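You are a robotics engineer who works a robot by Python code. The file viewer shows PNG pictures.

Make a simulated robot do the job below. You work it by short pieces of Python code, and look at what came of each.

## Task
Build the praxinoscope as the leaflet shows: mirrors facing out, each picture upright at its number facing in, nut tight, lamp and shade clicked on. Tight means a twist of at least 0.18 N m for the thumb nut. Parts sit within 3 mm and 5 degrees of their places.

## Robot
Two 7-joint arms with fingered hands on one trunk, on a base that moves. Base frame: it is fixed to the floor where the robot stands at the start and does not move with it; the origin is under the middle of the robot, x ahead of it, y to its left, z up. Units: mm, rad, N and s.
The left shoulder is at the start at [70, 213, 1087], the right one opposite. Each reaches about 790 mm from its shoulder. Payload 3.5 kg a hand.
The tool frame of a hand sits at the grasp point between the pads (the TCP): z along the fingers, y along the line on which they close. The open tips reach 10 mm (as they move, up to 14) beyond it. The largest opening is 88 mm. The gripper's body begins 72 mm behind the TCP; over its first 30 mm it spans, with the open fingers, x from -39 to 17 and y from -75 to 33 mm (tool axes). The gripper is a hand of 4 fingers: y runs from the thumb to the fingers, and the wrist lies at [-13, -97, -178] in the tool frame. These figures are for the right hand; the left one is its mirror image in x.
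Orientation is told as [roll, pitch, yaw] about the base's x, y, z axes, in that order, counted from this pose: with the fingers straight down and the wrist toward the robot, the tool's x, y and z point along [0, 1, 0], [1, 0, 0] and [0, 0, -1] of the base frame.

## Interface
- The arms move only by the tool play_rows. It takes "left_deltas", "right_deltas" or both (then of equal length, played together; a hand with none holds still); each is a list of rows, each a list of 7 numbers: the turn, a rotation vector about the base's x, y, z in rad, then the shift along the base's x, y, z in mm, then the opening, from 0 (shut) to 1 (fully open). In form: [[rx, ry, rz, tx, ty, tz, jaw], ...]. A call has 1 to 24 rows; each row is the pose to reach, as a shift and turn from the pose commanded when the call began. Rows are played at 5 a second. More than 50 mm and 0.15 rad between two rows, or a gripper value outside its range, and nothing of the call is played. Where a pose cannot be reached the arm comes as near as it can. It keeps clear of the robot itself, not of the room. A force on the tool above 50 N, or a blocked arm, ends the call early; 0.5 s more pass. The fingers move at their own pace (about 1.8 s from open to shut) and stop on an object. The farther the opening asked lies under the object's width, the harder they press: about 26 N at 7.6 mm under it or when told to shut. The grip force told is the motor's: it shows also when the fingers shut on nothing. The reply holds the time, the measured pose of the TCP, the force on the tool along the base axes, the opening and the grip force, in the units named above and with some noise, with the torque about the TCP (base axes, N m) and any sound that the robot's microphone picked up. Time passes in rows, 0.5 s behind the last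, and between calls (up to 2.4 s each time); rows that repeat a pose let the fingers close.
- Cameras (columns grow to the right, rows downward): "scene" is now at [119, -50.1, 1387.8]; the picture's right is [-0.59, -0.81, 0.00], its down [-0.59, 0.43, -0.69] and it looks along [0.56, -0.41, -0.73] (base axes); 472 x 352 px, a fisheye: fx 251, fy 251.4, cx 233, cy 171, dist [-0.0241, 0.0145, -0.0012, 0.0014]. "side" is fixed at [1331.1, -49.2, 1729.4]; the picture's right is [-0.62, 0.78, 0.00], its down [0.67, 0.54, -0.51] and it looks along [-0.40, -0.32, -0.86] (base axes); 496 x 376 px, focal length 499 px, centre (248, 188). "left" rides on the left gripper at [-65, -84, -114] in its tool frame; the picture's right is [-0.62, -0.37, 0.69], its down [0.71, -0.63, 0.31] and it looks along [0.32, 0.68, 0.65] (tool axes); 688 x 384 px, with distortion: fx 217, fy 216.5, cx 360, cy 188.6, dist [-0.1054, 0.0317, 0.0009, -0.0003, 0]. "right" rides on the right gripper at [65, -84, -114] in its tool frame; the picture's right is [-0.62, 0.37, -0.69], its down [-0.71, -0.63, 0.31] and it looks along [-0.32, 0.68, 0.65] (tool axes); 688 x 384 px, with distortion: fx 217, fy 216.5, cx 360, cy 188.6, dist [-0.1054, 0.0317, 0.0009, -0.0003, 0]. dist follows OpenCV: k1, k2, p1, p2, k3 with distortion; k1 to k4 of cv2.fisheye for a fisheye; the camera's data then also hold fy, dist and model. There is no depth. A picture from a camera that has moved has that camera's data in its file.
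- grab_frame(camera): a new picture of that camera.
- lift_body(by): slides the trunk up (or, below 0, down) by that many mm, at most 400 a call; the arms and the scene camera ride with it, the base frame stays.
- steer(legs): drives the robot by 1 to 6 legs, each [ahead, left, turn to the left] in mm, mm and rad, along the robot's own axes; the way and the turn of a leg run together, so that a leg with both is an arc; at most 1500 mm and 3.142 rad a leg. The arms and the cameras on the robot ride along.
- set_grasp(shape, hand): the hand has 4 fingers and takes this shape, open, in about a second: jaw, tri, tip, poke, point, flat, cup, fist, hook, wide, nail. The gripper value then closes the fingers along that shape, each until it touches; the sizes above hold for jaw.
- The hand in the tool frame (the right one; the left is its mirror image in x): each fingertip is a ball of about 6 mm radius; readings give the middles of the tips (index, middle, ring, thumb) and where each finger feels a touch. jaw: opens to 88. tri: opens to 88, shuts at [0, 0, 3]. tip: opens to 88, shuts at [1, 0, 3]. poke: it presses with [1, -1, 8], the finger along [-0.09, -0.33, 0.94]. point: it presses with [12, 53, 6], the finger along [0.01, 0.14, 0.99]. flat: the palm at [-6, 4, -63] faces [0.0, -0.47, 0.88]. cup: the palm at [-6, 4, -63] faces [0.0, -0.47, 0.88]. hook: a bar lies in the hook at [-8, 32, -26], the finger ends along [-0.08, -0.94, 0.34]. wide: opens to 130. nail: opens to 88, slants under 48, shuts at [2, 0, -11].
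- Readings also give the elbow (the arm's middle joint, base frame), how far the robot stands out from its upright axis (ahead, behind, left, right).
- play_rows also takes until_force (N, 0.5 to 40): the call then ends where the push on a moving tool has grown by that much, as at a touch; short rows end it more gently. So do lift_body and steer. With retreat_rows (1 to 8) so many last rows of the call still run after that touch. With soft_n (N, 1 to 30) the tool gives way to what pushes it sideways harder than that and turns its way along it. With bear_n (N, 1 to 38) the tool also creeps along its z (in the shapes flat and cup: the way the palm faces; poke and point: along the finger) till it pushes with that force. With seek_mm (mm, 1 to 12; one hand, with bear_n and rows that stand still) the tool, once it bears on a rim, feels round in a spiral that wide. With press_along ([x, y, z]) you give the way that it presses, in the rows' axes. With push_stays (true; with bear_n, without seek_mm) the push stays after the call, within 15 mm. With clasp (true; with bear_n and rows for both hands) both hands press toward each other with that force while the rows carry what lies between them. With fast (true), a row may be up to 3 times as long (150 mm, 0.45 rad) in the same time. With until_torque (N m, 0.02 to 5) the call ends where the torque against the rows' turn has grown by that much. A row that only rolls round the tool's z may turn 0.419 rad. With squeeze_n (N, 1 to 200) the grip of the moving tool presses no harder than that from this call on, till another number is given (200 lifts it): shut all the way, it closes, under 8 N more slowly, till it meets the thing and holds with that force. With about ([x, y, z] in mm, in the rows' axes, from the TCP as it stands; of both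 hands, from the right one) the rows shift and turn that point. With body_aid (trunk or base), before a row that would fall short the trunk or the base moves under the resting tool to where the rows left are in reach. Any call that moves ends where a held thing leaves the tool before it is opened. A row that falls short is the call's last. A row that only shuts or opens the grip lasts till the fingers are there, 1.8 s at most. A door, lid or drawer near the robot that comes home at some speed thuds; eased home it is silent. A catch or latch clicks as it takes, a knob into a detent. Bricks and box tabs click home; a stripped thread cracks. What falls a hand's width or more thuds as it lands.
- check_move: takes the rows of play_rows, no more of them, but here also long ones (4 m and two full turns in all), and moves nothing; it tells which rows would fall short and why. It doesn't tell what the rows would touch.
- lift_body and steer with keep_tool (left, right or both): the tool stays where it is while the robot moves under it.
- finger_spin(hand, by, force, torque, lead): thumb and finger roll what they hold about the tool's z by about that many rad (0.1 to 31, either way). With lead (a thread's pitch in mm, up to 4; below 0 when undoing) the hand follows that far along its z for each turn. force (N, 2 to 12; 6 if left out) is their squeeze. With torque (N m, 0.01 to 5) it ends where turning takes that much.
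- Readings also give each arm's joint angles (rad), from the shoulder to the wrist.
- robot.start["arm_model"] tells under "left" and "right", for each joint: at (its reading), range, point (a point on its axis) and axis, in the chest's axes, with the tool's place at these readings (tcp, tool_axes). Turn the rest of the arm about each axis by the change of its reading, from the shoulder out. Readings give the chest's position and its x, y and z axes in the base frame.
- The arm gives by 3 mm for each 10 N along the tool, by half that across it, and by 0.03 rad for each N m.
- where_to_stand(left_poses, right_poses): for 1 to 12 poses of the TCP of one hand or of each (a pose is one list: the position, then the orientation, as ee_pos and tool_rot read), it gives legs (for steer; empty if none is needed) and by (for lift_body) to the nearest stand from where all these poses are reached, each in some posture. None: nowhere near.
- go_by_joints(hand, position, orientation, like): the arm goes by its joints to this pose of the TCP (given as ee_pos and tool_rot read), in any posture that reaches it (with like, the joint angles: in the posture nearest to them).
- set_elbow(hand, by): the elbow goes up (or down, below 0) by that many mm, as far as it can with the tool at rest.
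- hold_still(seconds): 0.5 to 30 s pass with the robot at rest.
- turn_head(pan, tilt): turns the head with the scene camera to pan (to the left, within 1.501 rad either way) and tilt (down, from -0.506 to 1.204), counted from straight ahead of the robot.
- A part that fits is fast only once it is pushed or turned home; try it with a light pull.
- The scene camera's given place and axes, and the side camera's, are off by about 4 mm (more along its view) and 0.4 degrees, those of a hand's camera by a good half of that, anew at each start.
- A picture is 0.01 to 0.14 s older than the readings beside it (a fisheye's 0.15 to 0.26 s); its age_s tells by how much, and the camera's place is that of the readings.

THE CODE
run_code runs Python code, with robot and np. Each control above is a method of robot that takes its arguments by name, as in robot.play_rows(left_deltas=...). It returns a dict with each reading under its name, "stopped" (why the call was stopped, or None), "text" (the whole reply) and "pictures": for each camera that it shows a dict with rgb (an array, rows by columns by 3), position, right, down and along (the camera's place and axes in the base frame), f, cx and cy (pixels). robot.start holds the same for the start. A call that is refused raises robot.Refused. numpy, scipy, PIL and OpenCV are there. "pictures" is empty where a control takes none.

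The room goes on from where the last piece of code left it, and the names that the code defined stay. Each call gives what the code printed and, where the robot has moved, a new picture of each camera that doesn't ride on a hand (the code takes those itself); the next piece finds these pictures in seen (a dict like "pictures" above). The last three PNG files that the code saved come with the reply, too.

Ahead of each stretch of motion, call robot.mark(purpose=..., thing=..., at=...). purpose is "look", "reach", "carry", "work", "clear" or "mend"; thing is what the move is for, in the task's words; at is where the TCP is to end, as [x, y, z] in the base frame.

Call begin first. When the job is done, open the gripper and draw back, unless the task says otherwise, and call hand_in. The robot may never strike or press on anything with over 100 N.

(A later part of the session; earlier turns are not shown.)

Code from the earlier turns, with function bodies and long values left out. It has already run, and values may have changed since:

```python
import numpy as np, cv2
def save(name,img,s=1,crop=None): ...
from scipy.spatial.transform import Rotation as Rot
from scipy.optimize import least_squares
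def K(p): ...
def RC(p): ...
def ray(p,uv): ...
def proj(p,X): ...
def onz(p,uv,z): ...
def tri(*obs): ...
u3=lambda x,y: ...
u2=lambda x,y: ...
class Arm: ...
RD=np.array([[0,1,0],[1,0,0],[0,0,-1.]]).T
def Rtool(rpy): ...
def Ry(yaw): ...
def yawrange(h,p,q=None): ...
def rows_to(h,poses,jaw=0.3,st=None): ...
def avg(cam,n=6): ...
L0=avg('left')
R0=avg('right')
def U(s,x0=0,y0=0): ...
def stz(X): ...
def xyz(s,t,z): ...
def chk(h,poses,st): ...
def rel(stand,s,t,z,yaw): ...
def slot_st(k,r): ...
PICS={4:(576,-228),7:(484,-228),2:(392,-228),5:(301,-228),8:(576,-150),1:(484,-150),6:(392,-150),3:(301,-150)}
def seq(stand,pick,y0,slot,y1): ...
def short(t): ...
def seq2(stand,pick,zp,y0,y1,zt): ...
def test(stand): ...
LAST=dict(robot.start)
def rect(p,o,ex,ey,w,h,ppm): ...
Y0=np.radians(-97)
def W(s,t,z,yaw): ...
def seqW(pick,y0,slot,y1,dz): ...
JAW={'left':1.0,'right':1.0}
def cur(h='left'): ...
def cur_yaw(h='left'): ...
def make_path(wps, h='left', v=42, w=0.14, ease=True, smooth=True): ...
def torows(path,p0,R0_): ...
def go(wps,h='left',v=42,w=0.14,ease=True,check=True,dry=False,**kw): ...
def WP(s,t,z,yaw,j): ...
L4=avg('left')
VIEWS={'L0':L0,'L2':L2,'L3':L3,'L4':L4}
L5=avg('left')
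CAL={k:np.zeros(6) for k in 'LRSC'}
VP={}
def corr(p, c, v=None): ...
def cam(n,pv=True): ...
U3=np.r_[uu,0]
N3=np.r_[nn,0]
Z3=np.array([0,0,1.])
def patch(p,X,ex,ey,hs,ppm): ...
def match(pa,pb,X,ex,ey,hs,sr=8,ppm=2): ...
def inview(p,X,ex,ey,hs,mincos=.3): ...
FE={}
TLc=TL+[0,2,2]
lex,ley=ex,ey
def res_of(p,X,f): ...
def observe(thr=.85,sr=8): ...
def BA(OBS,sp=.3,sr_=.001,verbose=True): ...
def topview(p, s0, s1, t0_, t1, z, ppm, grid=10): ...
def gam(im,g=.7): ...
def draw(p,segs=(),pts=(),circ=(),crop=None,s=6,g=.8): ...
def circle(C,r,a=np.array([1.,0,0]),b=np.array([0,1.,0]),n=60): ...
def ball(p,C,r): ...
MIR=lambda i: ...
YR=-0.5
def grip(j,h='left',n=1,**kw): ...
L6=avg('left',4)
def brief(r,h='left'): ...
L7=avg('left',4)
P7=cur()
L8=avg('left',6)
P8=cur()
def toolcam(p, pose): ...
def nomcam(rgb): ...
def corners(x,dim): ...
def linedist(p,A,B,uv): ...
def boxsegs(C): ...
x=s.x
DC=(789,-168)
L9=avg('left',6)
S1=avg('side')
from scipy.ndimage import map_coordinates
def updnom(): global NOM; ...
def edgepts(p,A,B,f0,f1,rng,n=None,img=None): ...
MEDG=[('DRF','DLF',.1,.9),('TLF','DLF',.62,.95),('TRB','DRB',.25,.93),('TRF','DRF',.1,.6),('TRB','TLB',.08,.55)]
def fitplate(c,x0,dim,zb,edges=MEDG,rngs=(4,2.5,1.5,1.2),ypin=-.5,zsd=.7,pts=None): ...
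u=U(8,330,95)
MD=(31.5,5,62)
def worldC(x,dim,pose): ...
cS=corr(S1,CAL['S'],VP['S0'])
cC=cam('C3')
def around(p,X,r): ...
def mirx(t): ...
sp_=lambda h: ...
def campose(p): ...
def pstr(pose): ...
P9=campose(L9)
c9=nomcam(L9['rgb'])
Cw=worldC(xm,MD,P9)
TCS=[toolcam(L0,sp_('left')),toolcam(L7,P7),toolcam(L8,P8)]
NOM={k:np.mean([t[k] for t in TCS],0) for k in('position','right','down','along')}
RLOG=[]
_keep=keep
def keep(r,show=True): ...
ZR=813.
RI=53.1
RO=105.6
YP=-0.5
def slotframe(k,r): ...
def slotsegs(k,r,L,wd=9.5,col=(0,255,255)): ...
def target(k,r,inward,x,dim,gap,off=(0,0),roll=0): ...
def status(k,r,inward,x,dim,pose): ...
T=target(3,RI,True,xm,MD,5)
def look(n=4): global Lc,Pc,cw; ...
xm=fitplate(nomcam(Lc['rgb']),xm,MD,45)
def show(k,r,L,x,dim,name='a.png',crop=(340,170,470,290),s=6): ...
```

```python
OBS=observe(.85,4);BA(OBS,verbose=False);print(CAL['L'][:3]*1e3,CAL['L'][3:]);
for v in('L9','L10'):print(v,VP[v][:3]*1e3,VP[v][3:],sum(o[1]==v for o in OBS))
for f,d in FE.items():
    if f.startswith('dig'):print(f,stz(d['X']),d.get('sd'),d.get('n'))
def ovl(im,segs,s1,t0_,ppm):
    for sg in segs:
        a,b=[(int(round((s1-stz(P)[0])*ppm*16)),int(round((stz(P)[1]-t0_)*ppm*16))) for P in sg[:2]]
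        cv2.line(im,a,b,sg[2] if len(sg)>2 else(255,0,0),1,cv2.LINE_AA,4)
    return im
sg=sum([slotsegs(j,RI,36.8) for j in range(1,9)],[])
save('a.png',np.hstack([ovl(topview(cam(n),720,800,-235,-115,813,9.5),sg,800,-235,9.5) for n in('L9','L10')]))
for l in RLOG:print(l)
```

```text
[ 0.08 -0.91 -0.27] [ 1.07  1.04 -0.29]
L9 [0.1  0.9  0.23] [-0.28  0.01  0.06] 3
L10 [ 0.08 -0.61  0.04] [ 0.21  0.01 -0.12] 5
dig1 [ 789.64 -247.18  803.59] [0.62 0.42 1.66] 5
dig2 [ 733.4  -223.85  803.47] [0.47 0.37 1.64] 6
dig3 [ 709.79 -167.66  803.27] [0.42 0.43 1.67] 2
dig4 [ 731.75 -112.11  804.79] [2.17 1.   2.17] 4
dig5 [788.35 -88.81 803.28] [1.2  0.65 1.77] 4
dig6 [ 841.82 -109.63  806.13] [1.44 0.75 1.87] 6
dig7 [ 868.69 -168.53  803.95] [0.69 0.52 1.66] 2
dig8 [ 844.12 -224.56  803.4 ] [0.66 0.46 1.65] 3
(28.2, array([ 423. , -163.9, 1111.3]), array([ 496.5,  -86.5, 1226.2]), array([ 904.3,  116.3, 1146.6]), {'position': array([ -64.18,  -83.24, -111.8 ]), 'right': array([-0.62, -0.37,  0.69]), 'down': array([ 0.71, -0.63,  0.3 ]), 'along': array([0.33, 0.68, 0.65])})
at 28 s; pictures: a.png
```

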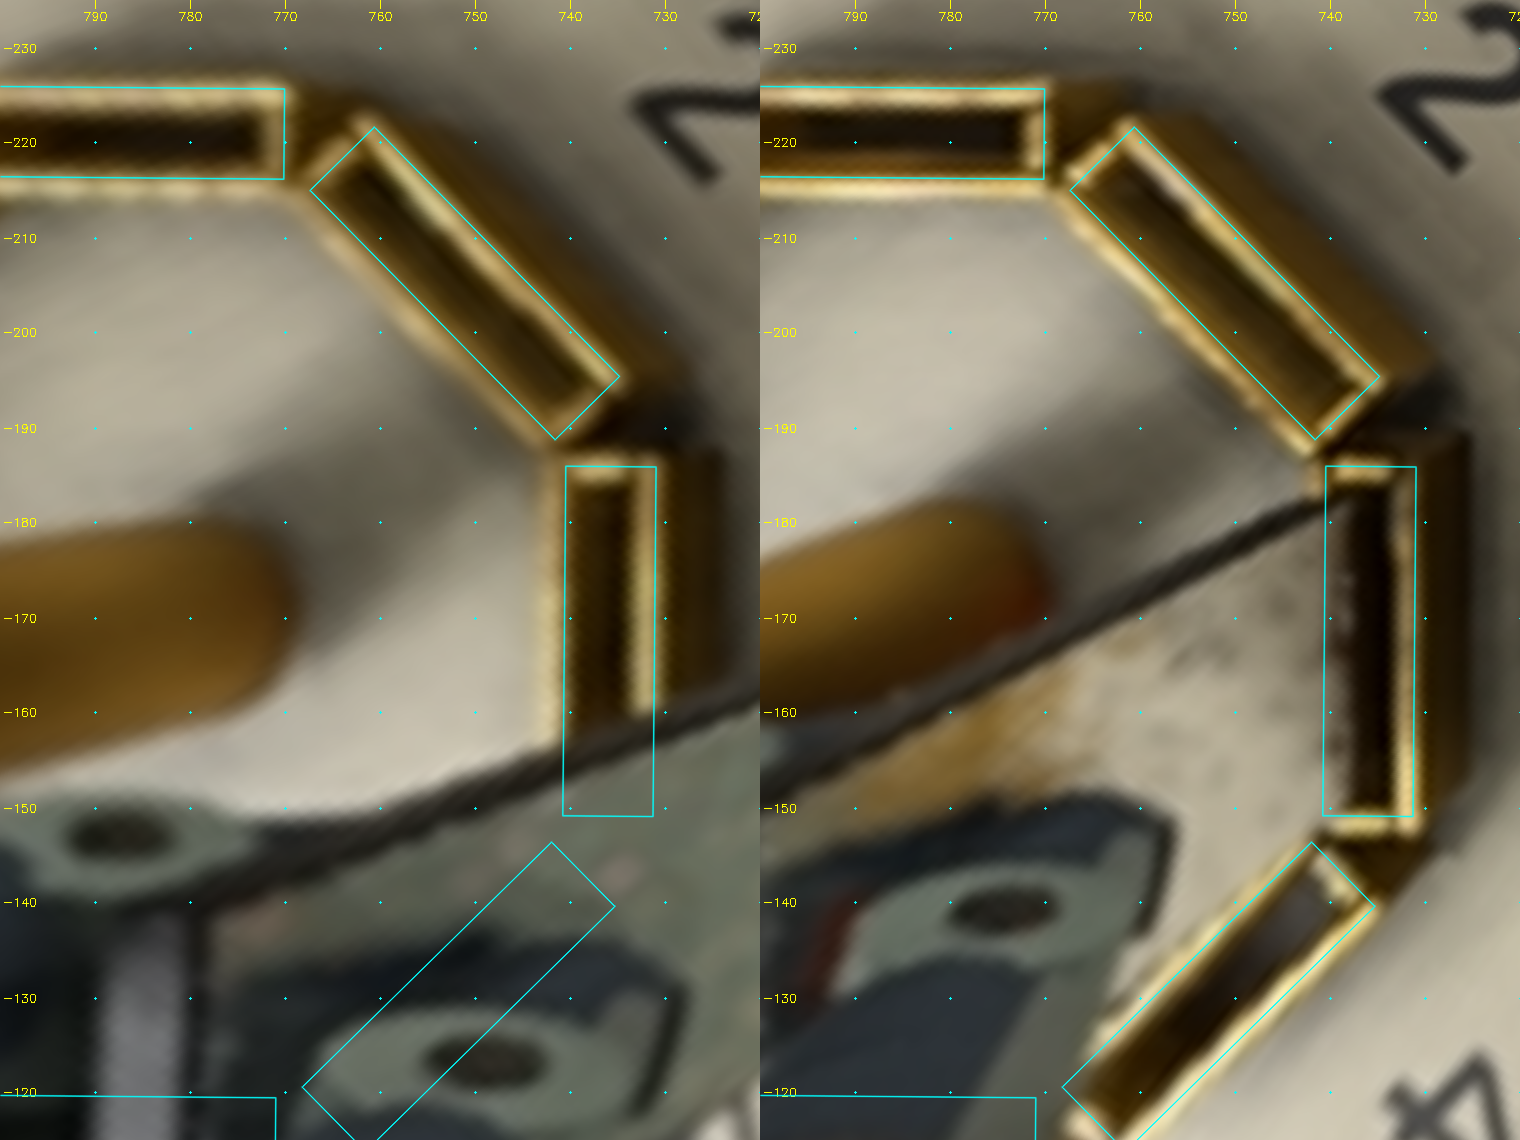

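```python
PL=dict(s=789.3,t=-168,yaw=-.5,z=813.5,RI=52.5,RO=105.5,wi=9.6,wo=10,Li=37,Lo=75.5)
def plsegs(P,which=None):
    out=[]
    for ring in'io':
        for k in range(1,9):
            a=np.radians(45*(k-1)-P['yaw']);o=-np.sin(a)*U3-np.cos(a)*N3;e=np.cross(Z3,o)
            c=xyz(P['s'],P['t'],P['z'])+o*P['RI' if ring=='i' else 'RO'];L=P['L'+ring]/2;w=P['w'+ring]/2
            Q=[c+a_*L*e+b*w*o for a_,b in((1,1),(1,-1),(-1,-1),(-1,1))]
            out+=[(Q[i],Q[(i+1)%4]) for i in range(4)]
    return out
def ridgepts(p,A,B,rng,img):
    L=np.linalg.norm(B-A);fs=np.linspace(.15,.85,max(2,int(L/6))) if L>15 else [.5];out=[]
    for f in fs:
        c=proj(p,A+f*(B-A));d=proj(p,A+(f+.01)*(B-A))-c;d/=np.linalg.norm(d);nr=np.array([-d[1],d[0]])
        if not(4<c[0]<img.shape[1]-5 and 4<c[1]<img.shape[0]-5):continue
        o=np.arange(-rng-2,rng+2.01,.25);pr=0
        for k in(-1,0,1):
            q=c+o[:,None]*nr+k*d;pr=pr+np.stack([map_coordinates(img[...,ch],[q[:,1],q[:,0]],order=1,mode='nearest') for ch in range(3)],1)/3
        v=pr[:,0]+pr[:,1]-.8*pr[:,2];g=v[8:-8]-.5*(v[:-16]+v[16:]);i=g.argmax()
        if i in(0,len(g)-1) or g[i]<20 or pr[i+8,0]-pr[i+8,2]<35:continue
        lo,hi=max(0,i-4),min(len(g),i+5);wt=np.clip(g[lo:hi]-.5*g[i],0,None);out.append(c+nr*(wt@o[8:-8][lo:hi]/wt.sum()))
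    return out
def fitpl(cams,keys,P0,rngs=(2,1.5),prior=None,ret=False):
    P=dict(P0)
    for rng in rngs:
        sg=plsegs(P);E=[]
        for c in cams:
            img=c['rgb'].astype(np.float32)
            for i,(A,B) in enumerate(sg):
                if ((A-c['position'])@c['along'])/np.linalg.norm(A-c['position'])<.5:continue
                e=ridgepts(c,A,B,rng,img)
                if e:E.append((c['position'],i,np.atleast_2d(ray(c,np.array(e))),c['f']))
        def f(x):
            Q=dict(P);Q.update(zip(keys,x));sg=plsegs(Q);r=[]
            for o,i,d,fl in E:
                n=np.cross(sg[i][0]-o,sg[i][1]-o);r.append(d@n/np.linalg.norm(n)*fl)
            r=np.concatenate(r)/.4;return np.r_[np.sign(r)*np.sqrt(np.log1p(r*r)),[(Q[k]-P0[k])/sd for k,sd in(prior or{}).items()]]
        s=least_squares(f,[P[k] for k in keys],diff_step=None);P.update(zip(keys,s.x))
    sd=np.sqrt(np.diag(np.linalg.pinv(s.jac.T@s.jac)))
    print({k:(round(P[k],2),round(float(d),2)) for k,d in zip(keys,sd)},len(s.fun),'med',np.median(np.abs(s.fun)).round(2));return P
PL=fitpl([cam('L9'),cam('L10'),cam('S0')],list(PL),PL)
_=fitpl([cam('L9'),cam('L10')],list(PL),PL)
for n in('L9','L10','S0'):_=fitpl([cam(n)],['s','t','yaw'],PL)
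```

```text
{'s': (np.float64(789.44), 0.06), 't': (np.float64(-167.52), 0.04), 'yaw': (np.float64(-0.4), 0.05), 'z': (np.float64(813.46), 0.07), 'RI': (np.float64(52.89), 0.05), 'RO': (np.float64(105.56), 0.05), 'wi': (np.float64(9.8), 0.09), 'wo': (np.float64(9.81), 0.06), 'Li': (np.float64(36.98), 0.22), 'Lo': (np.float64(75.05), 0.22)} 737 med 0.41
{'s': (np.float64(789.08), 0.28), 't': (np.float64(-167.62), 0.11), 'yaw': (np.float64(-0.37), 0.05), 'z': (np.float64(813.75), 0.29), 'RI': (np.float64(52.71), 0.11), 'RO': (np.float64(105.26), 0.19), 'wi': (np.float64(9.72), 0.1), 'wo': (np.float64(9.75), 0.07), 'Li': (np.float64(37.01), 0.25), 'Lo': (np.float64(74.85), 0.26)} 447 med 0.32
{'s': (np.float64(789.47), 0.06), 't': (np.float64(-167.49), 0.07), 'yaw': (np.float64(-0.4), 0.08)} 205 med 0.38
{'s': (np.float64(789.44), 0.04), 't': (np.float64(-167.45), 0.05), 'yaw': (np.float64(-0.35), 0.06)} 240 med 0.23
{'s': (np.float64(789.35), 0.09), 't': (np.float64(-167.81), 0.09), 'yaw': (np.float64(-0.54), 0.12)} 293 med 0.57
at 28 s; pictures: none, as the robot has not moved
```

```python
def setpl(P):
    global DC,ZR,RI,RO,YP
    DC=(P['s'],P['t']);ZR=P['z'];RI=P['RI'];RO=P['RO'];YP=P['yaw']
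setpl(PL)
def regview(prior=None):
    P=fitpl([cw],['s','t','yaw'],PL,prior=prior or {'s':2,'t':2,'yaw':2},rngs=(2.5,1.5));setpl(P);return P
MD=(32,5,62)
xm=fitplate(nomcam(L9['rgb']),xm,MD,45.5,rngs=(2,1.5,1.2))
look();regview()
NOL=[e for e in MEDG if e[0]!='TLF']
x2=fitplate(nomcam(Lc['rgb']),xm,MD,45.5,edges=NOL,rngs=(1.2,));status(3,RI,True,xm,MD,Pc);status(3,RI,True,x2,MD,Pc)
def nudge(T,j=0,n=2,v=30,**kw):
    # move so that the camera-derived pose comes to T
    p,R=cur();dp=T[0]-Pc[0];dR=T[1]@Pc[1].T
    return go([(p+dp,dR@R,j)],v=v,ease=False,check=False,**kw)
nudge(target(3,RI,True,xm,MD,2.0))
look();regview();x2=fitplate(nomcam(Lc['rgb']),xm,MD,45.5,edges=NOL,rngs=(1.2,));status(3,RI,True,xm,MD,Pc)
show(3,RI,37,xm,MD)
```

```text
top [  1.68  -0.5  -15.5 ] rot deg [ 3.28 -2.46 -2.11] bottom [-1.05 -3.99 46.34] res [(14, -0.02), (8, -0.03), (17, -0.22), (15, 0.13), (10, -0.11)] pri [1.4 1.2]
cam pose stz=[ 739.81 -169.03  863.86] rp=(43,-54) yaw=87.2
{'s': (np.float64(789.75), 0.04), 't': (np.float64(-167.21), 0.05), 'yaw': (np.float64(-0.35), 0.06)} 244 med 0.3
top [  1.66  -0.41 -15.46] rot deg [ 3.52 -2.57 -1.75] bottom [-1.18 -4.16 46.36] res [(14, -0.07), (17, -0.12), (15, 0.09), (10, -0.09)] pri [1.4 1.2]
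bottom vs slot (along,across,depth) [-1.12  1.51 -3.91] tilt deg [ 0.15 -0.06  0.31]
bottom vs slot (along,across,depth) [-1.24  1.33 -3.88] tilt deg [ 0.41 -0.15  0.67]
t=28.8 stz=[ 737.57 -167.97  861.5 ] rp=(41,-52) yaw=87.0 F=[-0.2, -0.4, 0.0] T=[0.03, 0.0, -0.02] w=0.0 g=19.5 zc=1146.6
   > left_touch: [[-7.3, 2.2, 2.9], [6.9, 0.1, 2.6], -, [-0.2, -3.4, 2.1]]
cam pose stz=[ 737.59 -167.66  862.89] rp=(42,-55) yaw=87.0
{'s': (np.float64(790.14), 0.05), 't': (np.float64(-166.83), 0.05), 'yaw': (np.float64(-0.42), 0.08)} 235 med 0.65
top [  1.8   -0.55 -15.48] rot deg [ 3.16 -2.45 -2.66] bottom [-0.93 -3.9  46.37] res [(14, 0.0), (17, -0.11), (15, 0.07), (10, -0.09)] pri [1.4 1.2]
bottom vs slot (along,across,depth) [-0.28 -1.04 -2.93] tilt deg [ 0.08 -0.14  0.41]
at 29 s; pictures: scene, side, a.png
```

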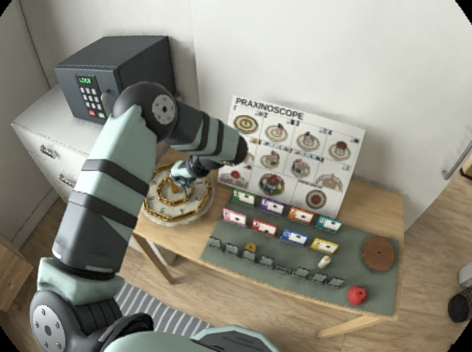

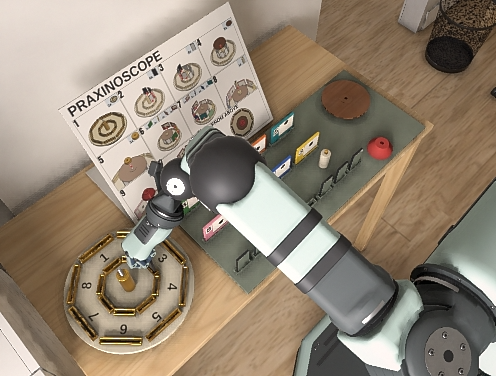

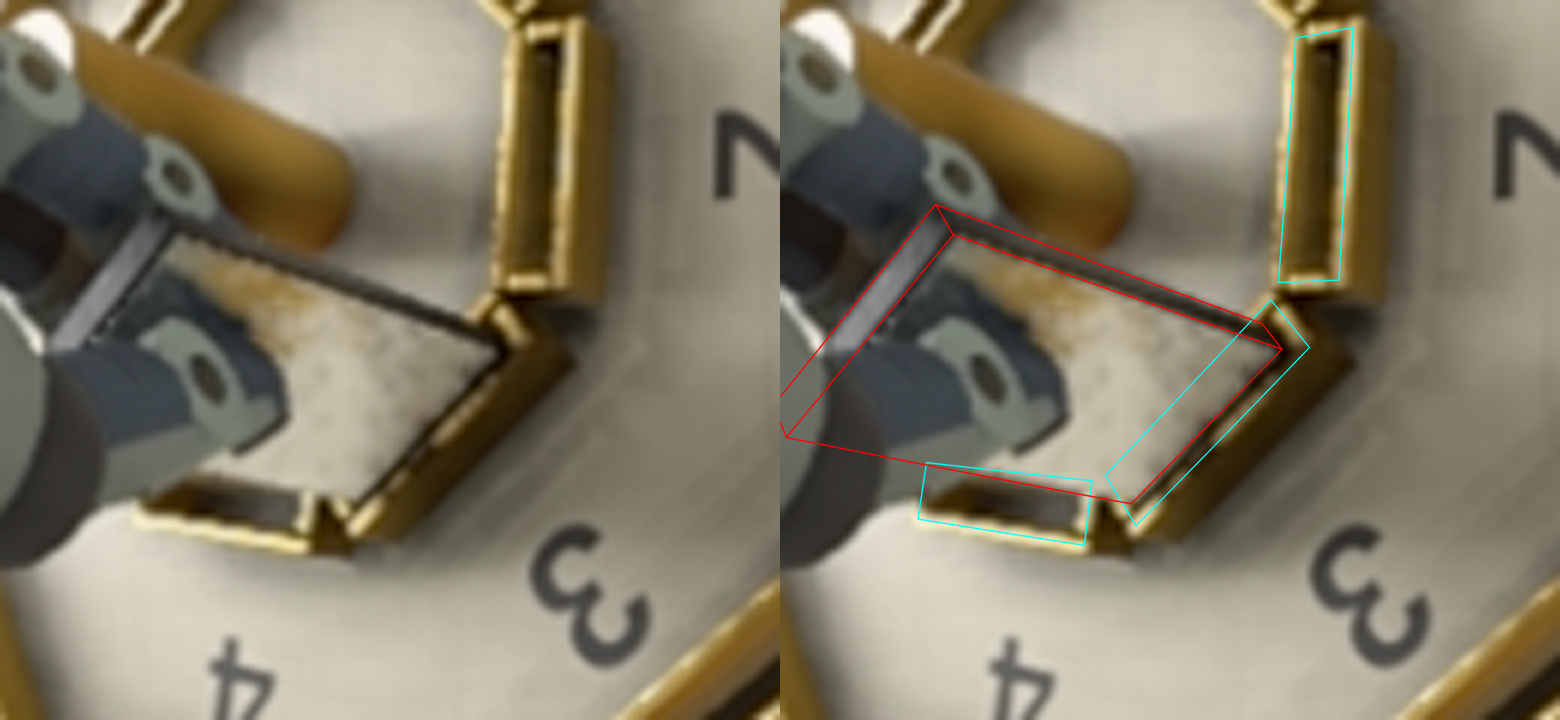

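```python
for l in RLOG:print(l[:4],l[4]['position'])
def posecam(rgb,pose):
    q=dict(L8);q['rgb']=rgb;q['position']=pose[0]+pose[1]@NOM['position']
    for k in('right','down','along'):q[k]=pose[1]@NOM[k]
    return corr(q,CAL['L'])
def look(n=4):
    global Lc,Pc,cw
    Lc=avg('left',n);a=campose(Lc);b=cur()
    Pc=((a[0]+b[0])/2,Rot.from_matrix([a[1],b[1]]).mean().as_matrix());cw=posecam(Lc['rgb'],Pc);print('pose',pstr(Pc));return Lc
def reg6(rngs=(2.5,1.5,1.2),sp=.8,sr=.0015,freeyaw=False,which=None):
    global Pc,cw
    P0=Pc;x=np.zeros(7);img=Lc['rgb'].astype(np.float32)
    ps=lambda x:(P0[0]+x[:3],Rot.from_rotvec(x[3:6]).as_matrix()@P0[1])
    sgs=lambda x:plsegs({**PL,'yaw':PL['yaw']+x[6]})
    for rng in rngs:
        c=posecam(Lc['rgb'],ps(x));E=[]
        for i,(A,B) in enumerate(sgs(x)):
            if which is not None and i//4 not in which:continue
            if ((A-c['position'])@c['along'])/np.linalg.norm(A-c['position'])<.5:continue
            e=ridgepts(c,A,B,rng,img)
            if e:E.append((i,np.atleast_2d(ray(c,np.array(e)))@RC(c).T))
        def f(x):
            c=posecam(None,ps(x));R=RC(c);o=c['position'];sg=sgs(x);r=[]
            for i,d in E:
                n=np.cross(sg[i][0]-o,sg[i][1]-o);r.append(d@R@n/np.linalg.norm(n)*217)
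            r=np.concatenate(r)/.4;return np.r_[np.sign(r)*np.sqrt(np.log1p(r*r))*.6,x[:3]/sp,x[3:6]/sr,x[6]/(3 if freeyaw else .02)]
        s=least_squares(f,x,x_scale=[1,1,1,.002,.002,.002,.3]);x=s.x
    Pc=ps(x);cw=posecam(Lc['rgb'],Pc);print('reg',x[:3],x[3:6]*1e3,'dyaw',round(x[6],2),len(s.fun),'med px',(np.median(np.abs(s.fun[:-7]))/.6*.4).round(2),pstr(Pc));return x
setpl(PL);look();reg6();status(3,RI,True,xm,MD,Pc);show(3,RI,37,xm,MD)
```

```text
(28.2, array([ 423. , -163.9, 1111.3]), array([ 496.5,  -86.5, 1226.2]), array([ 904.3,  116.3, 1146.6])) [ -64.18  -83.24 -111.8 ]
(28.8, array([ 422.9, -163.9, 1111.2]), array([ 496.4,  -86.6, 1226.1]), array([ 904.2,  116.3, 1146.6])) [ -63.76  -84.25 -114.74]
pose stz=[ 737.58 -167.81  862.19] rp=(41,-54) yaw=87.0
reg [-0.3  -0.38 -0.15] [-0.06  1.52  0.28] dyaw -0.0 239 med px 0.1 stz=[ 737.33 -168.22  862.05] rp=(41,-52) yaw=87.0
bottom vs slot (along,across,depth) [-0.16 -0.75 -2.09] tilt deg [ 0.25 -0.17  0.42]
at 29 s; pictures: a.png
```

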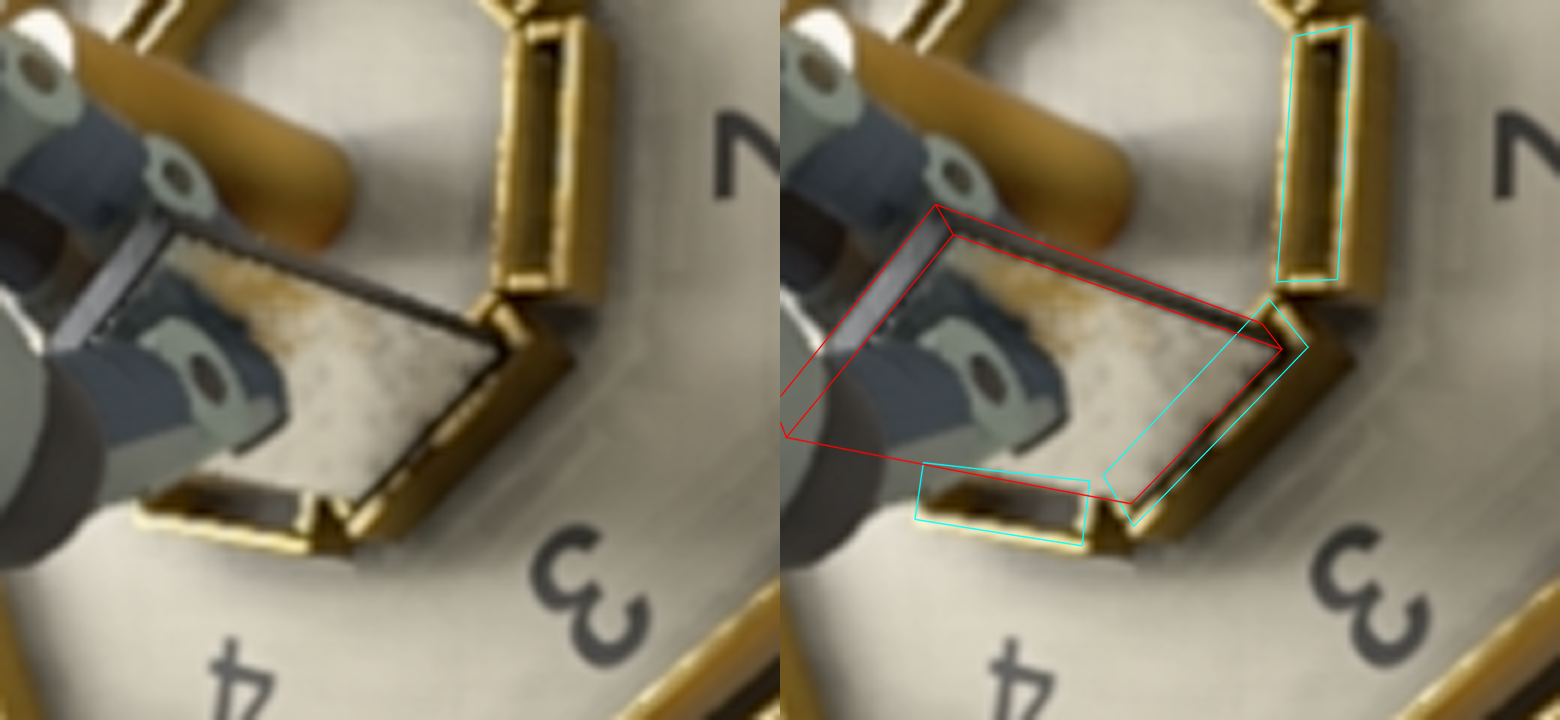

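```python
def lower(k,r,inward,x,dim,depth=13,F=4,step=2.5,j=0):
    T=target(k,r,inward,x,dim,0);dp=T[0]-Pc[0];dr=Rot.from_matrix(T[1]@Pc[1].T).as_rotvec();gap=-dp[2]
    zs=[max(gap-1.2,0)*.6,max(gap-1.2,.1)] if gap>4 else [max(gap-1.2,.1)]
    fr=[.8,1] if gap>4 else [1]
    while zs[-1]<gap+depth-.01:zs.append(min(zs[-1]+step,gap+depth));fr.append(1)
    rows=[[*map(float,dr*f),float(dp[0]*f),float(dp[1]*f),-float(z),j] for z,f in zip(zs,fr)]
    r_=keep(robot.play_rows(left_deltas=rows,until_force=F),False);brief(r_);return r_
lower(3,RI,True,xm,MD)
look();reg6();x2=fitplate(nomcam(Lc['rgb']),xm,MD,45.5,edges=[('TLF','DLF',.6,.75),('TRB','DRB',.25,.8),('TRF','DRF',.1,.6),('TRB','TLB',.08,.55)],rngs=(2,1.2));status(3,RI,True,x2,MD,Pc);show(3,RI,37,x2,MD)
```

```text
t=30.7 stz=[ 736.4 -167.5  848.9] rp=(46,-63) yaw=87.8 F=[-0.3, -1.0, 2.1] T=[0.03, 0.0, 0.0] w=0.8 g=20.0 zc=1146.7
   > left_touch: [[-7.9, 2.2, 3.6], [7.3, 0.8, 2.8], -, [1.0, -2.6, 2.7]]
pose stz=[ 737.31 -167.78  848.96] rp=(46,-63) yaw=87.8
reg [ 0.4  -0.23  0.11] [-0.65  1.7   0.27] dyaw -0.0 238 med px 0.11 stz=[ 737.73 -167.96  849.06] rp=(45,-62) yaw=87.9
top [  2.17  -0.67 -16.3 ] rot deg [ 0.27 -1.14  1.25] bottom [ 0.94 -0.98 45.69] res [(3, 0.07), (14, -0.19), (14, 0.13), (10, -0.02)] pri [0.4 0.3]
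bottom vs slot (along,across,depth) [2.12 3.11 9.97] tilt deg [-3.25  1.42  2.93]
at 31 s; pictures: scene, side, a.png
```

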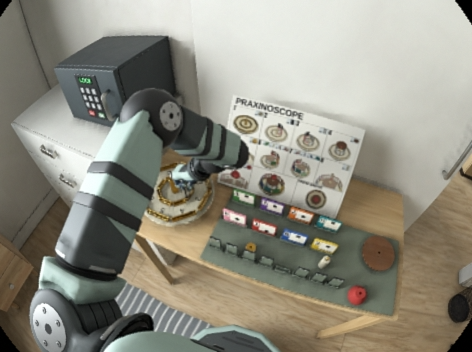

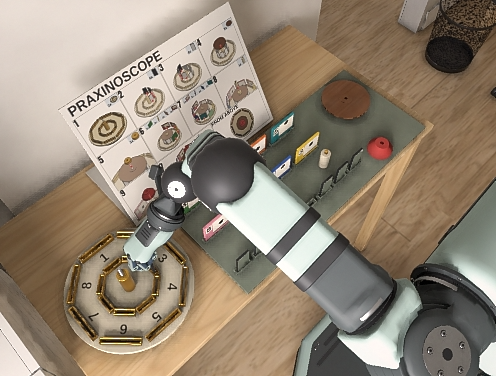

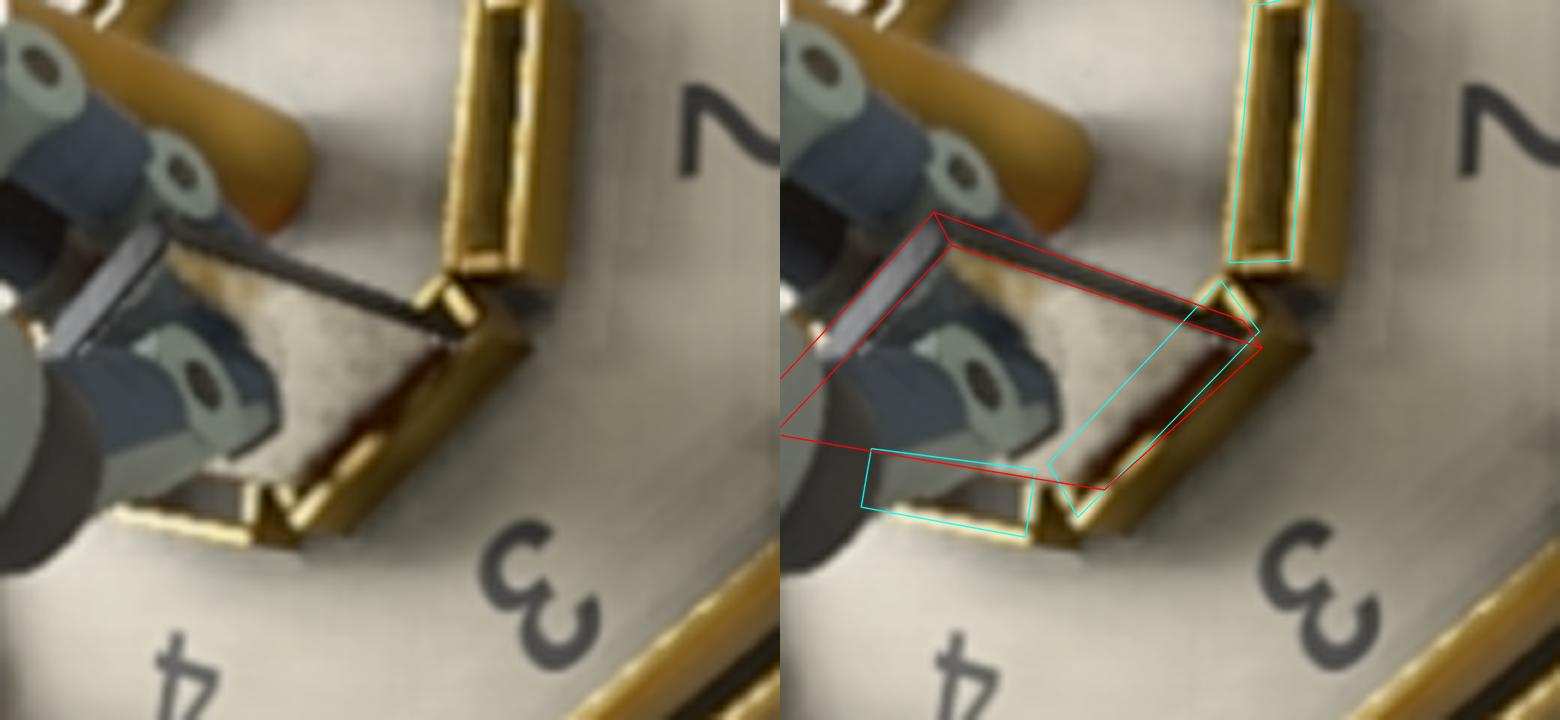

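```python
robot.mark(purpose='work',thing='mirror in slot 3',at=LAST['left_ee_pos'])
r=keep(robot.play_rows(left_deltas=[[0,0,0,0,0,-1.3*i,0] for i in(1,2,3)],until_force=5),False);brief(r)
look();reg6();show(3,RI,37,x2,MD)
```

```text
STOPPED: stopped in row 3 (left hand): the force on the tool changed by as much as was asked; the commanded pose now lies on the row's line, as far along as the tool got
t=32.1 stz=[ 736.24 -167.83  849.  ] rp=(46,-63) yaw=87.8 F=[-0.9, 0.4, 2.9] T=[0.0, 0.04, 0.0] w=0.7 g=20.4 zc=1146.5
   > left_touch: [[-6.7, 2.1, 3.1], [7.3, 0.5, 1.7], -, [0.9, -2.5, 2.1]]
   > stopped in row 3 (left hand): the force on the tool changed by as much as was asked; the commanded pose now lies on the row's line, as far along as the tool got
pose stz=[ 737.16 -168.11  849.07] rp=(46,-63) yaw=87.8
reg [ 0.46 -0.29  0.08] [-0.29  1.7   0.19] dyaw -0.0 238 med px 0.09 stz=[ 737.65 -168.35  849.15] rp=(45,-61) yaw=87.8
at 32 s; pictures: scene, side, a.png
```

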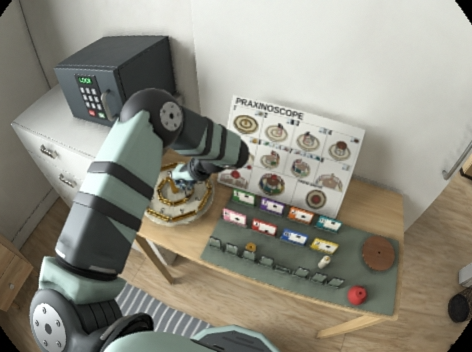

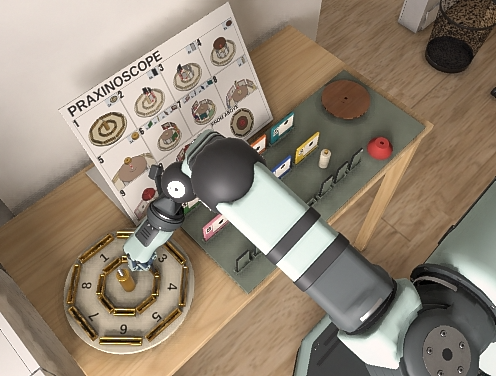

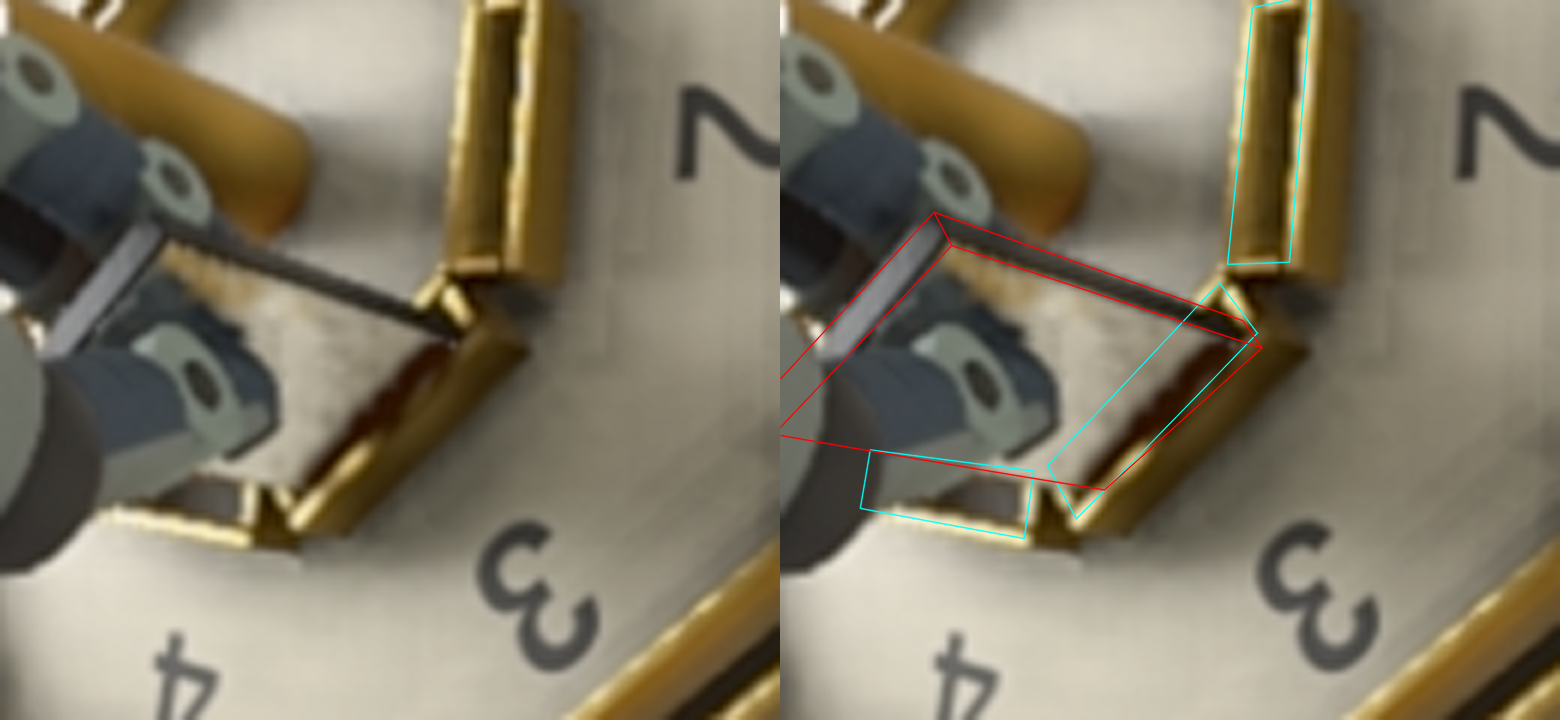

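```python
def release(j=.2,up=42,mark='mirror'):
    robot.mark(purpose='clear',thing=mark,at=list(map(float,cur()[0]+[0,0,up])))
    rows=[[0,0,0,0,0,0,j]]+[[0,0,0,0,0,float(z),j] for z in np.array([.15,.45,.8,1])*up]
    r=keep(robot.play_rows(left_deltas=rows),False);JAW['left']=j;brief(r);return r
release();look();reg6();VIEWS['L11']=Lc
def seated(k,r,inward,dim):
    c,o=slotframe(k,r);y=-o if inward else o;R=np.array([np.cross(y,-Z3),y,-Z3]).T
    return worldC(np.r_[0,0,-dim[2],0,0,0],dim,(c-10*Z3,R))
crop=(330,170,480,320)
save('a.png',np.hstack([draw(cw,crop=crop,s=5),draw(cw,boxsegs(seated(3,RI,True,MD)),crop=crop,s=5)]))
```

```text
t=34.5 stz=[ 736.74 -168.57  889.  ] rp=(45,-61) yaw=87.9 F=[-0.3, -0.7, 0.3] T=[-0.02, 0.01, -0.02] w=18.3 g=0.3 zc=1146.6
pose stz=[ 736.6  -167.98  889.67] rp=(47,-62) yaw=87.8
reg [ 0.43 -0.02 -0.26] [-0.18  1.12  0.38] dyaw -0.0 243 med px 0.1 stz=[ 737.03 -167.94  889.42] rp=(46,-61) yaw=87.8
at 34 s; pictures: scene, side, a.png
```

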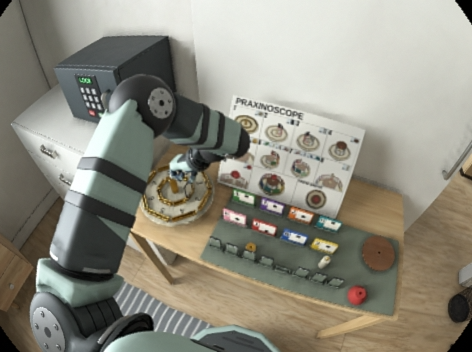

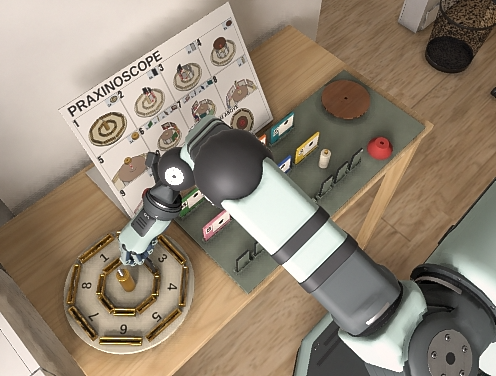

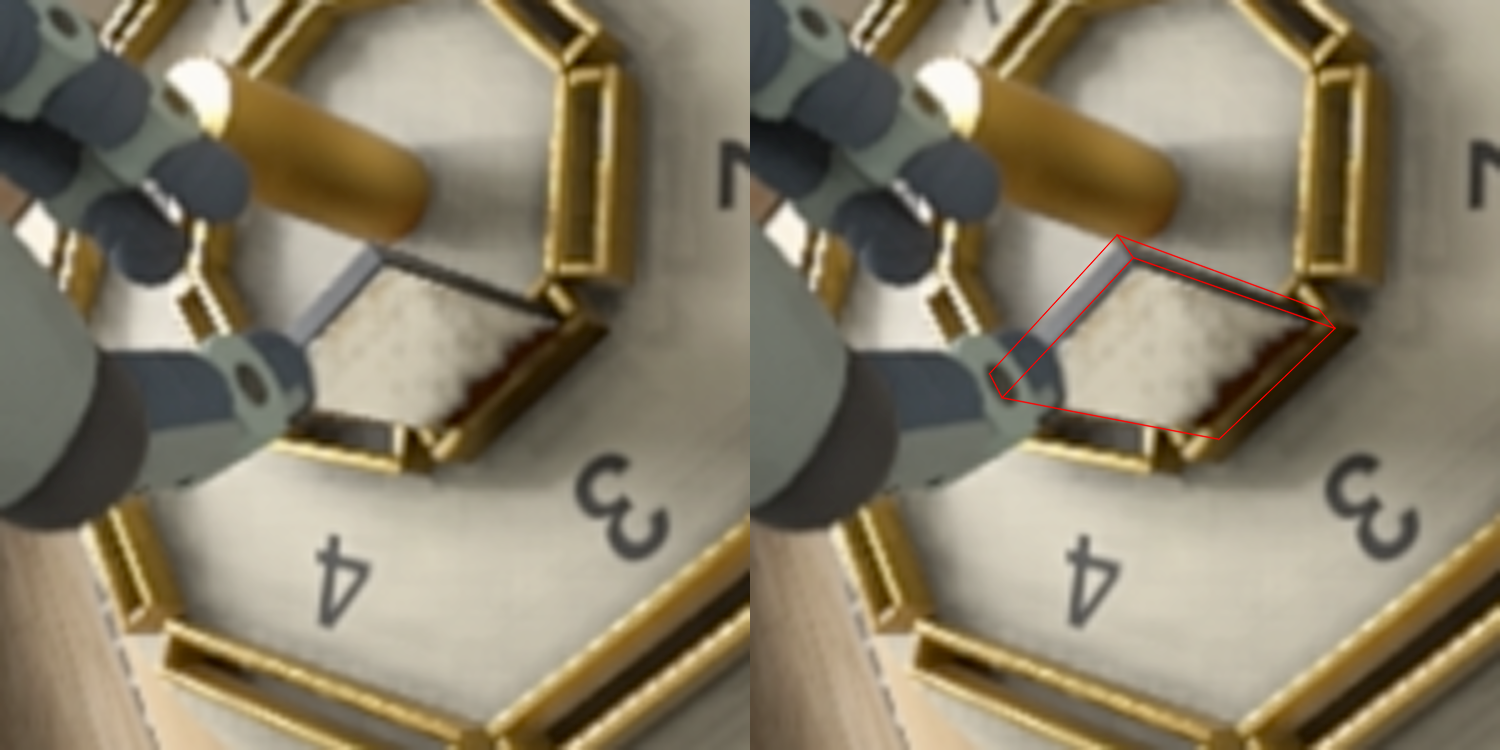

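```python
MD=(32,5,61.5)
OB={}
def addbox(n,c,R,half):OB[n]=(np.array(c,float),np.array(R),np.array(half,float))
RT=np.array([U3,N3,Z3]).T
for i in range(8):
    if i!=4:addbox('m%d'%i,xyz(*MIR(i),798),RT,(16,2.5,31.5))
for k,(s,t) in PICS.items():addbox('p%d'%k,xyz(s,t+1.5,799),RT,(35,3,33))
addbox('screw',xyz(*DC,850),RT,(3.5,3.5,47));addbox('col',xyz(*DC,833),RT,(11,11,31));addbox('lamp',xyz(289,-104,795),RT,(12,12,30));addbox('nut',xyz(501,-86,774),RT,(14,14,9))
addbox('shade',xyz(162,-37,780),RT,(28,28,15))
ln=np.cross(ley,lex);addbox('leaf',TLc+lex*209+ley*148,np.array([lex,ley,ln]).T,(212,152,3))
def placed(n,k,r,dim):
    c,o=slotframe(k,r);addbox(n,c+Z3*(dim[2]/2-10),np.array([np.cross(o,Z3),o,Z3]).T,(dim[0]/2,dim[1]/2,dim[2]/2))
placed('M3',3,RI,MD)
def handpts(j):
    g=44*j;return [((-7,6+g,3),6),((7,6+g,3),6),((0,-7-g,3),6),((-7,17+g*.8,-20),8),((7,17+g*.8,-20),8),((0,28+g*.5,-45),12),((0,-20-g*.7,-25),9),((22,8,-42),9),((0,-35,-55),16),((-64,-84,-114),22),((13,-97,-178),50),((10,-20,-90),45)]
def clearance(path,x=None,dim=None,skip=()):
    best={}
    for (p0,R0_,j0),(p1,R1_,j1) in zip([(*cur(),JAW['left'])]+path[:-1],path):
      for f in(.33,.67,1):
        p=p0+f*(p1-p0);R=R1_ if f>.5 else R0_;hp=handpts(j1 if f>.5 else j0);P=[a for a,_ in hp];rad=[b for _,b in hp]
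        if x is not None:
            Rp=Rot.from_rotvec(x[3:6]).as_matrix()
            for a in np.linspace(-.5,.5,7):
                for b in(1,.7,.4):P.append(x[:3]+Rp@[a*(dim[0]-5),0,b*dim[2]-2.5]);rad.append(2.8)
        P=p+np.array(P)@R.T
        for n,(c,Rb,h) in OB.items():
            if n in skip:continue
            d=(np.linalg.norm(np.maximum(np.abs((P-c)@Rb)-h,0),axis=1)-rad).min();best[n]=min(best.get(n,1e9),d)
    o=sorted(best.items(),key=lambda a:a[1])[:4];print('clearance',[(n,round(float(d),1)) for n,d in o]);return o[0][1]
def safe_go(wps,x=None,dim=None,skip=(),minc=4,**kw):
    c=clearance(make_path(wps,'left',kw.get('v',42),kw.get('w',.14)),x,dim,skip)
    if c<minc and not kw.get('dry'):raise RuntimeError('too close')
    return go(wps,**kw)
def pinch(T,F=14,j0=.2):
    # centre on T (sideways and turn) while shutting
    dp=T[0]-Pc[0];dr=Rot.from_matrix(T[1]@Pc[1].T).as_rotvec();a=[*map(float,dr),*map(float,dp)]
    r=keep(robot.play_rows(left_deltas=[a+[j0*.7],a+[j0*.4],a+[0]],squeeze_n=F),False);JAW['left']=0;brief(r);return r
def gpose(s,t,z,yaw):
    p,R=W(s,t,z,yaw);return p+R@np.array([0,.8,0]),R
i=5;G=gpose(*MIR(i),812,YR)
robot.mark(purpose='reach',thing='second mirror',at=list(map(float,G[0])))
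safe_go([WP(700,-160,905,80,.2),WP(400,-70,885,8,.2),(G[0]+[0,0,42],G[1],.2),(*G,.2)],skip=('m5',))
look();save('a.png',topview(cw,290,400,-70,-30,829,8))
```

```text
clearance [('M3', 19.1), ('m6', 24.0), ('screw', 28.1), ('lamp', 32.9)]
t=37.8 stz=[342.38 -48.64 812.  ] rp=(3,3) yaw=-0.9 F=[-0.4, 0.3, -0.1] T=[0.01, 0.0, 0.02] w=18.3 g=0.0 zc=1147.0
pose stz=[342.31 -49.67 812.15] rp=(3,3) yaw=-0.9
at 38 s; pictures: scene, side, a.png
```

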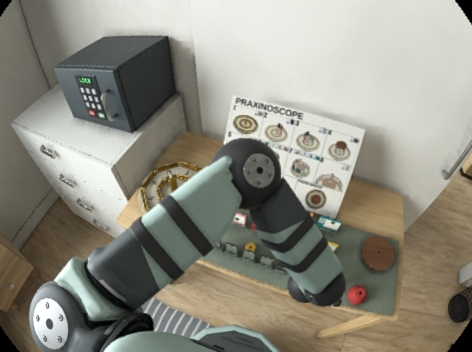

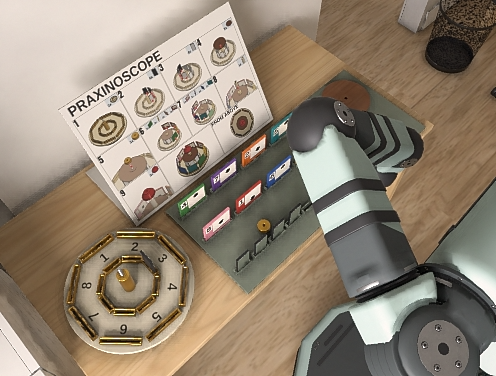

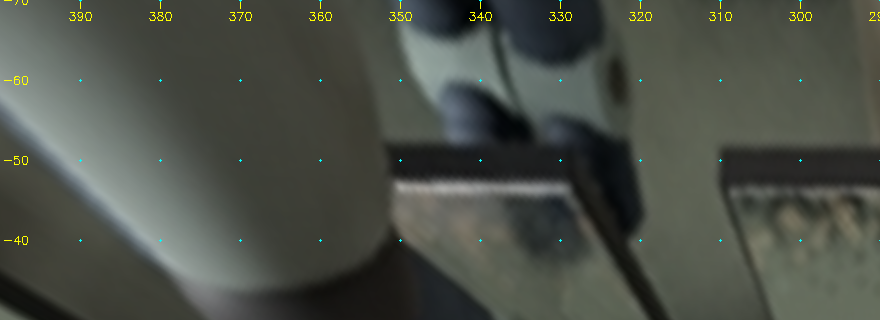

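```python
pinch(gpose(344.6,-49.3,812,YR));OB.pop('m5')
def inhand0(ztop,pose):
    return np.r_[0,-.8,pose[0][2]-ztop,np.radians([2,0,-1])]
look(1);ZB=Pc[0][2]-765.3;x0=inhand0(765.3+MD[2],Pc);print(x0,ZB)
T=target(4,RI,True,x0,MD,24)
robot.mark(purpose='carry',thing='mirror to slot 4',at=list(map(float,T[0]-[0,0,34])))
p,R=cur();s_,t_,_=stz(p);st_=stz(T[0])
safe_go([(p+[0,0,30],R,0),WP(s_+4,t_-3,885,YR,0),WP(s_+60,-80,897,10,0),(xyz(st_[0]-25,st_[1]+22,897),T[1],0),(*T,0)],x0,MD)
look();reg6();x1=fitplate(nomcam(Lc['rgb']),x0,MD,ZB,rngs=(6,4,2.5,1.5,1.2));status(4,RI,True,x1,MD,Pc);show(4,RI,37,x1,MD)
```

```text
t=39.7 stz=[346.17 -49.18 811.6 ] rp=(-5,2) yaw=-0.4 F=[-0.9, -0.7, -0.3] T=[-0.02, -0.01, 0.0] w=6.6 g=14.0 zc=1147.0
   > left_mean force: [0.03, -0.08, 0.41]
   > left_touch: [[-7.6, 2.7, 1.8], [7.8, 3.8, 2.1], -, [-0.9, -1.1, 0.8]]
   > right_mean force: [-0.08, 0.1, -0.02]
pose stz=[345.89 -49.66 811.76] rp=(-5,2) yaw=-0.3
[  0.    -0.8  -15.04   0.03   0.    -0.02] 46.46292624606531
clearance [('M3', 9.5), ('m6', 19.0), ('screw', 23.9), ('m3', 28.1)]
t=43.6 stz=[ 753.24 -132.29  886.1 ] rp=(3,-41) yaw=43.5 F=[0.6, 0.7, -1.3] T=[0.01, -0.03, 0.03] w=4.8 g=13.7 zc=1145.3
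   > left_touch: [[-7.7, 2.9, 3.0], [7.3, 4.4, 2.5], -, [-1.0, -1.9, 1.1]]
pose stz=[ 753.34 -132.01  885.38] rp=(4,-42) yaw=43.5
reg [ 0.72 -0.77 -0.29] [-1.44 -0.03  0.26] dyaw -0.0 229 med px 0.15 stz=[ 754.15 -132.69  885.1 ] rp=(3,-43) yaw=43.6
top [ -0.84  -0.99 -15.  ] rot deg [-0.71  1.08 -2.09] bottom [ 0.33 -0.25 46.49] res [(14, 0.02), (7, 1.43), (15, -0.3), (13, 0.14), (10, 0.01)] pri [0.4 0. ]
bottom vs slot (along,across,depth) [ -0.25   5.06 -25.18] tilt deg [-3.18  1.17 -1.08]
at 44 s; pictures: scene, side, a.png
```

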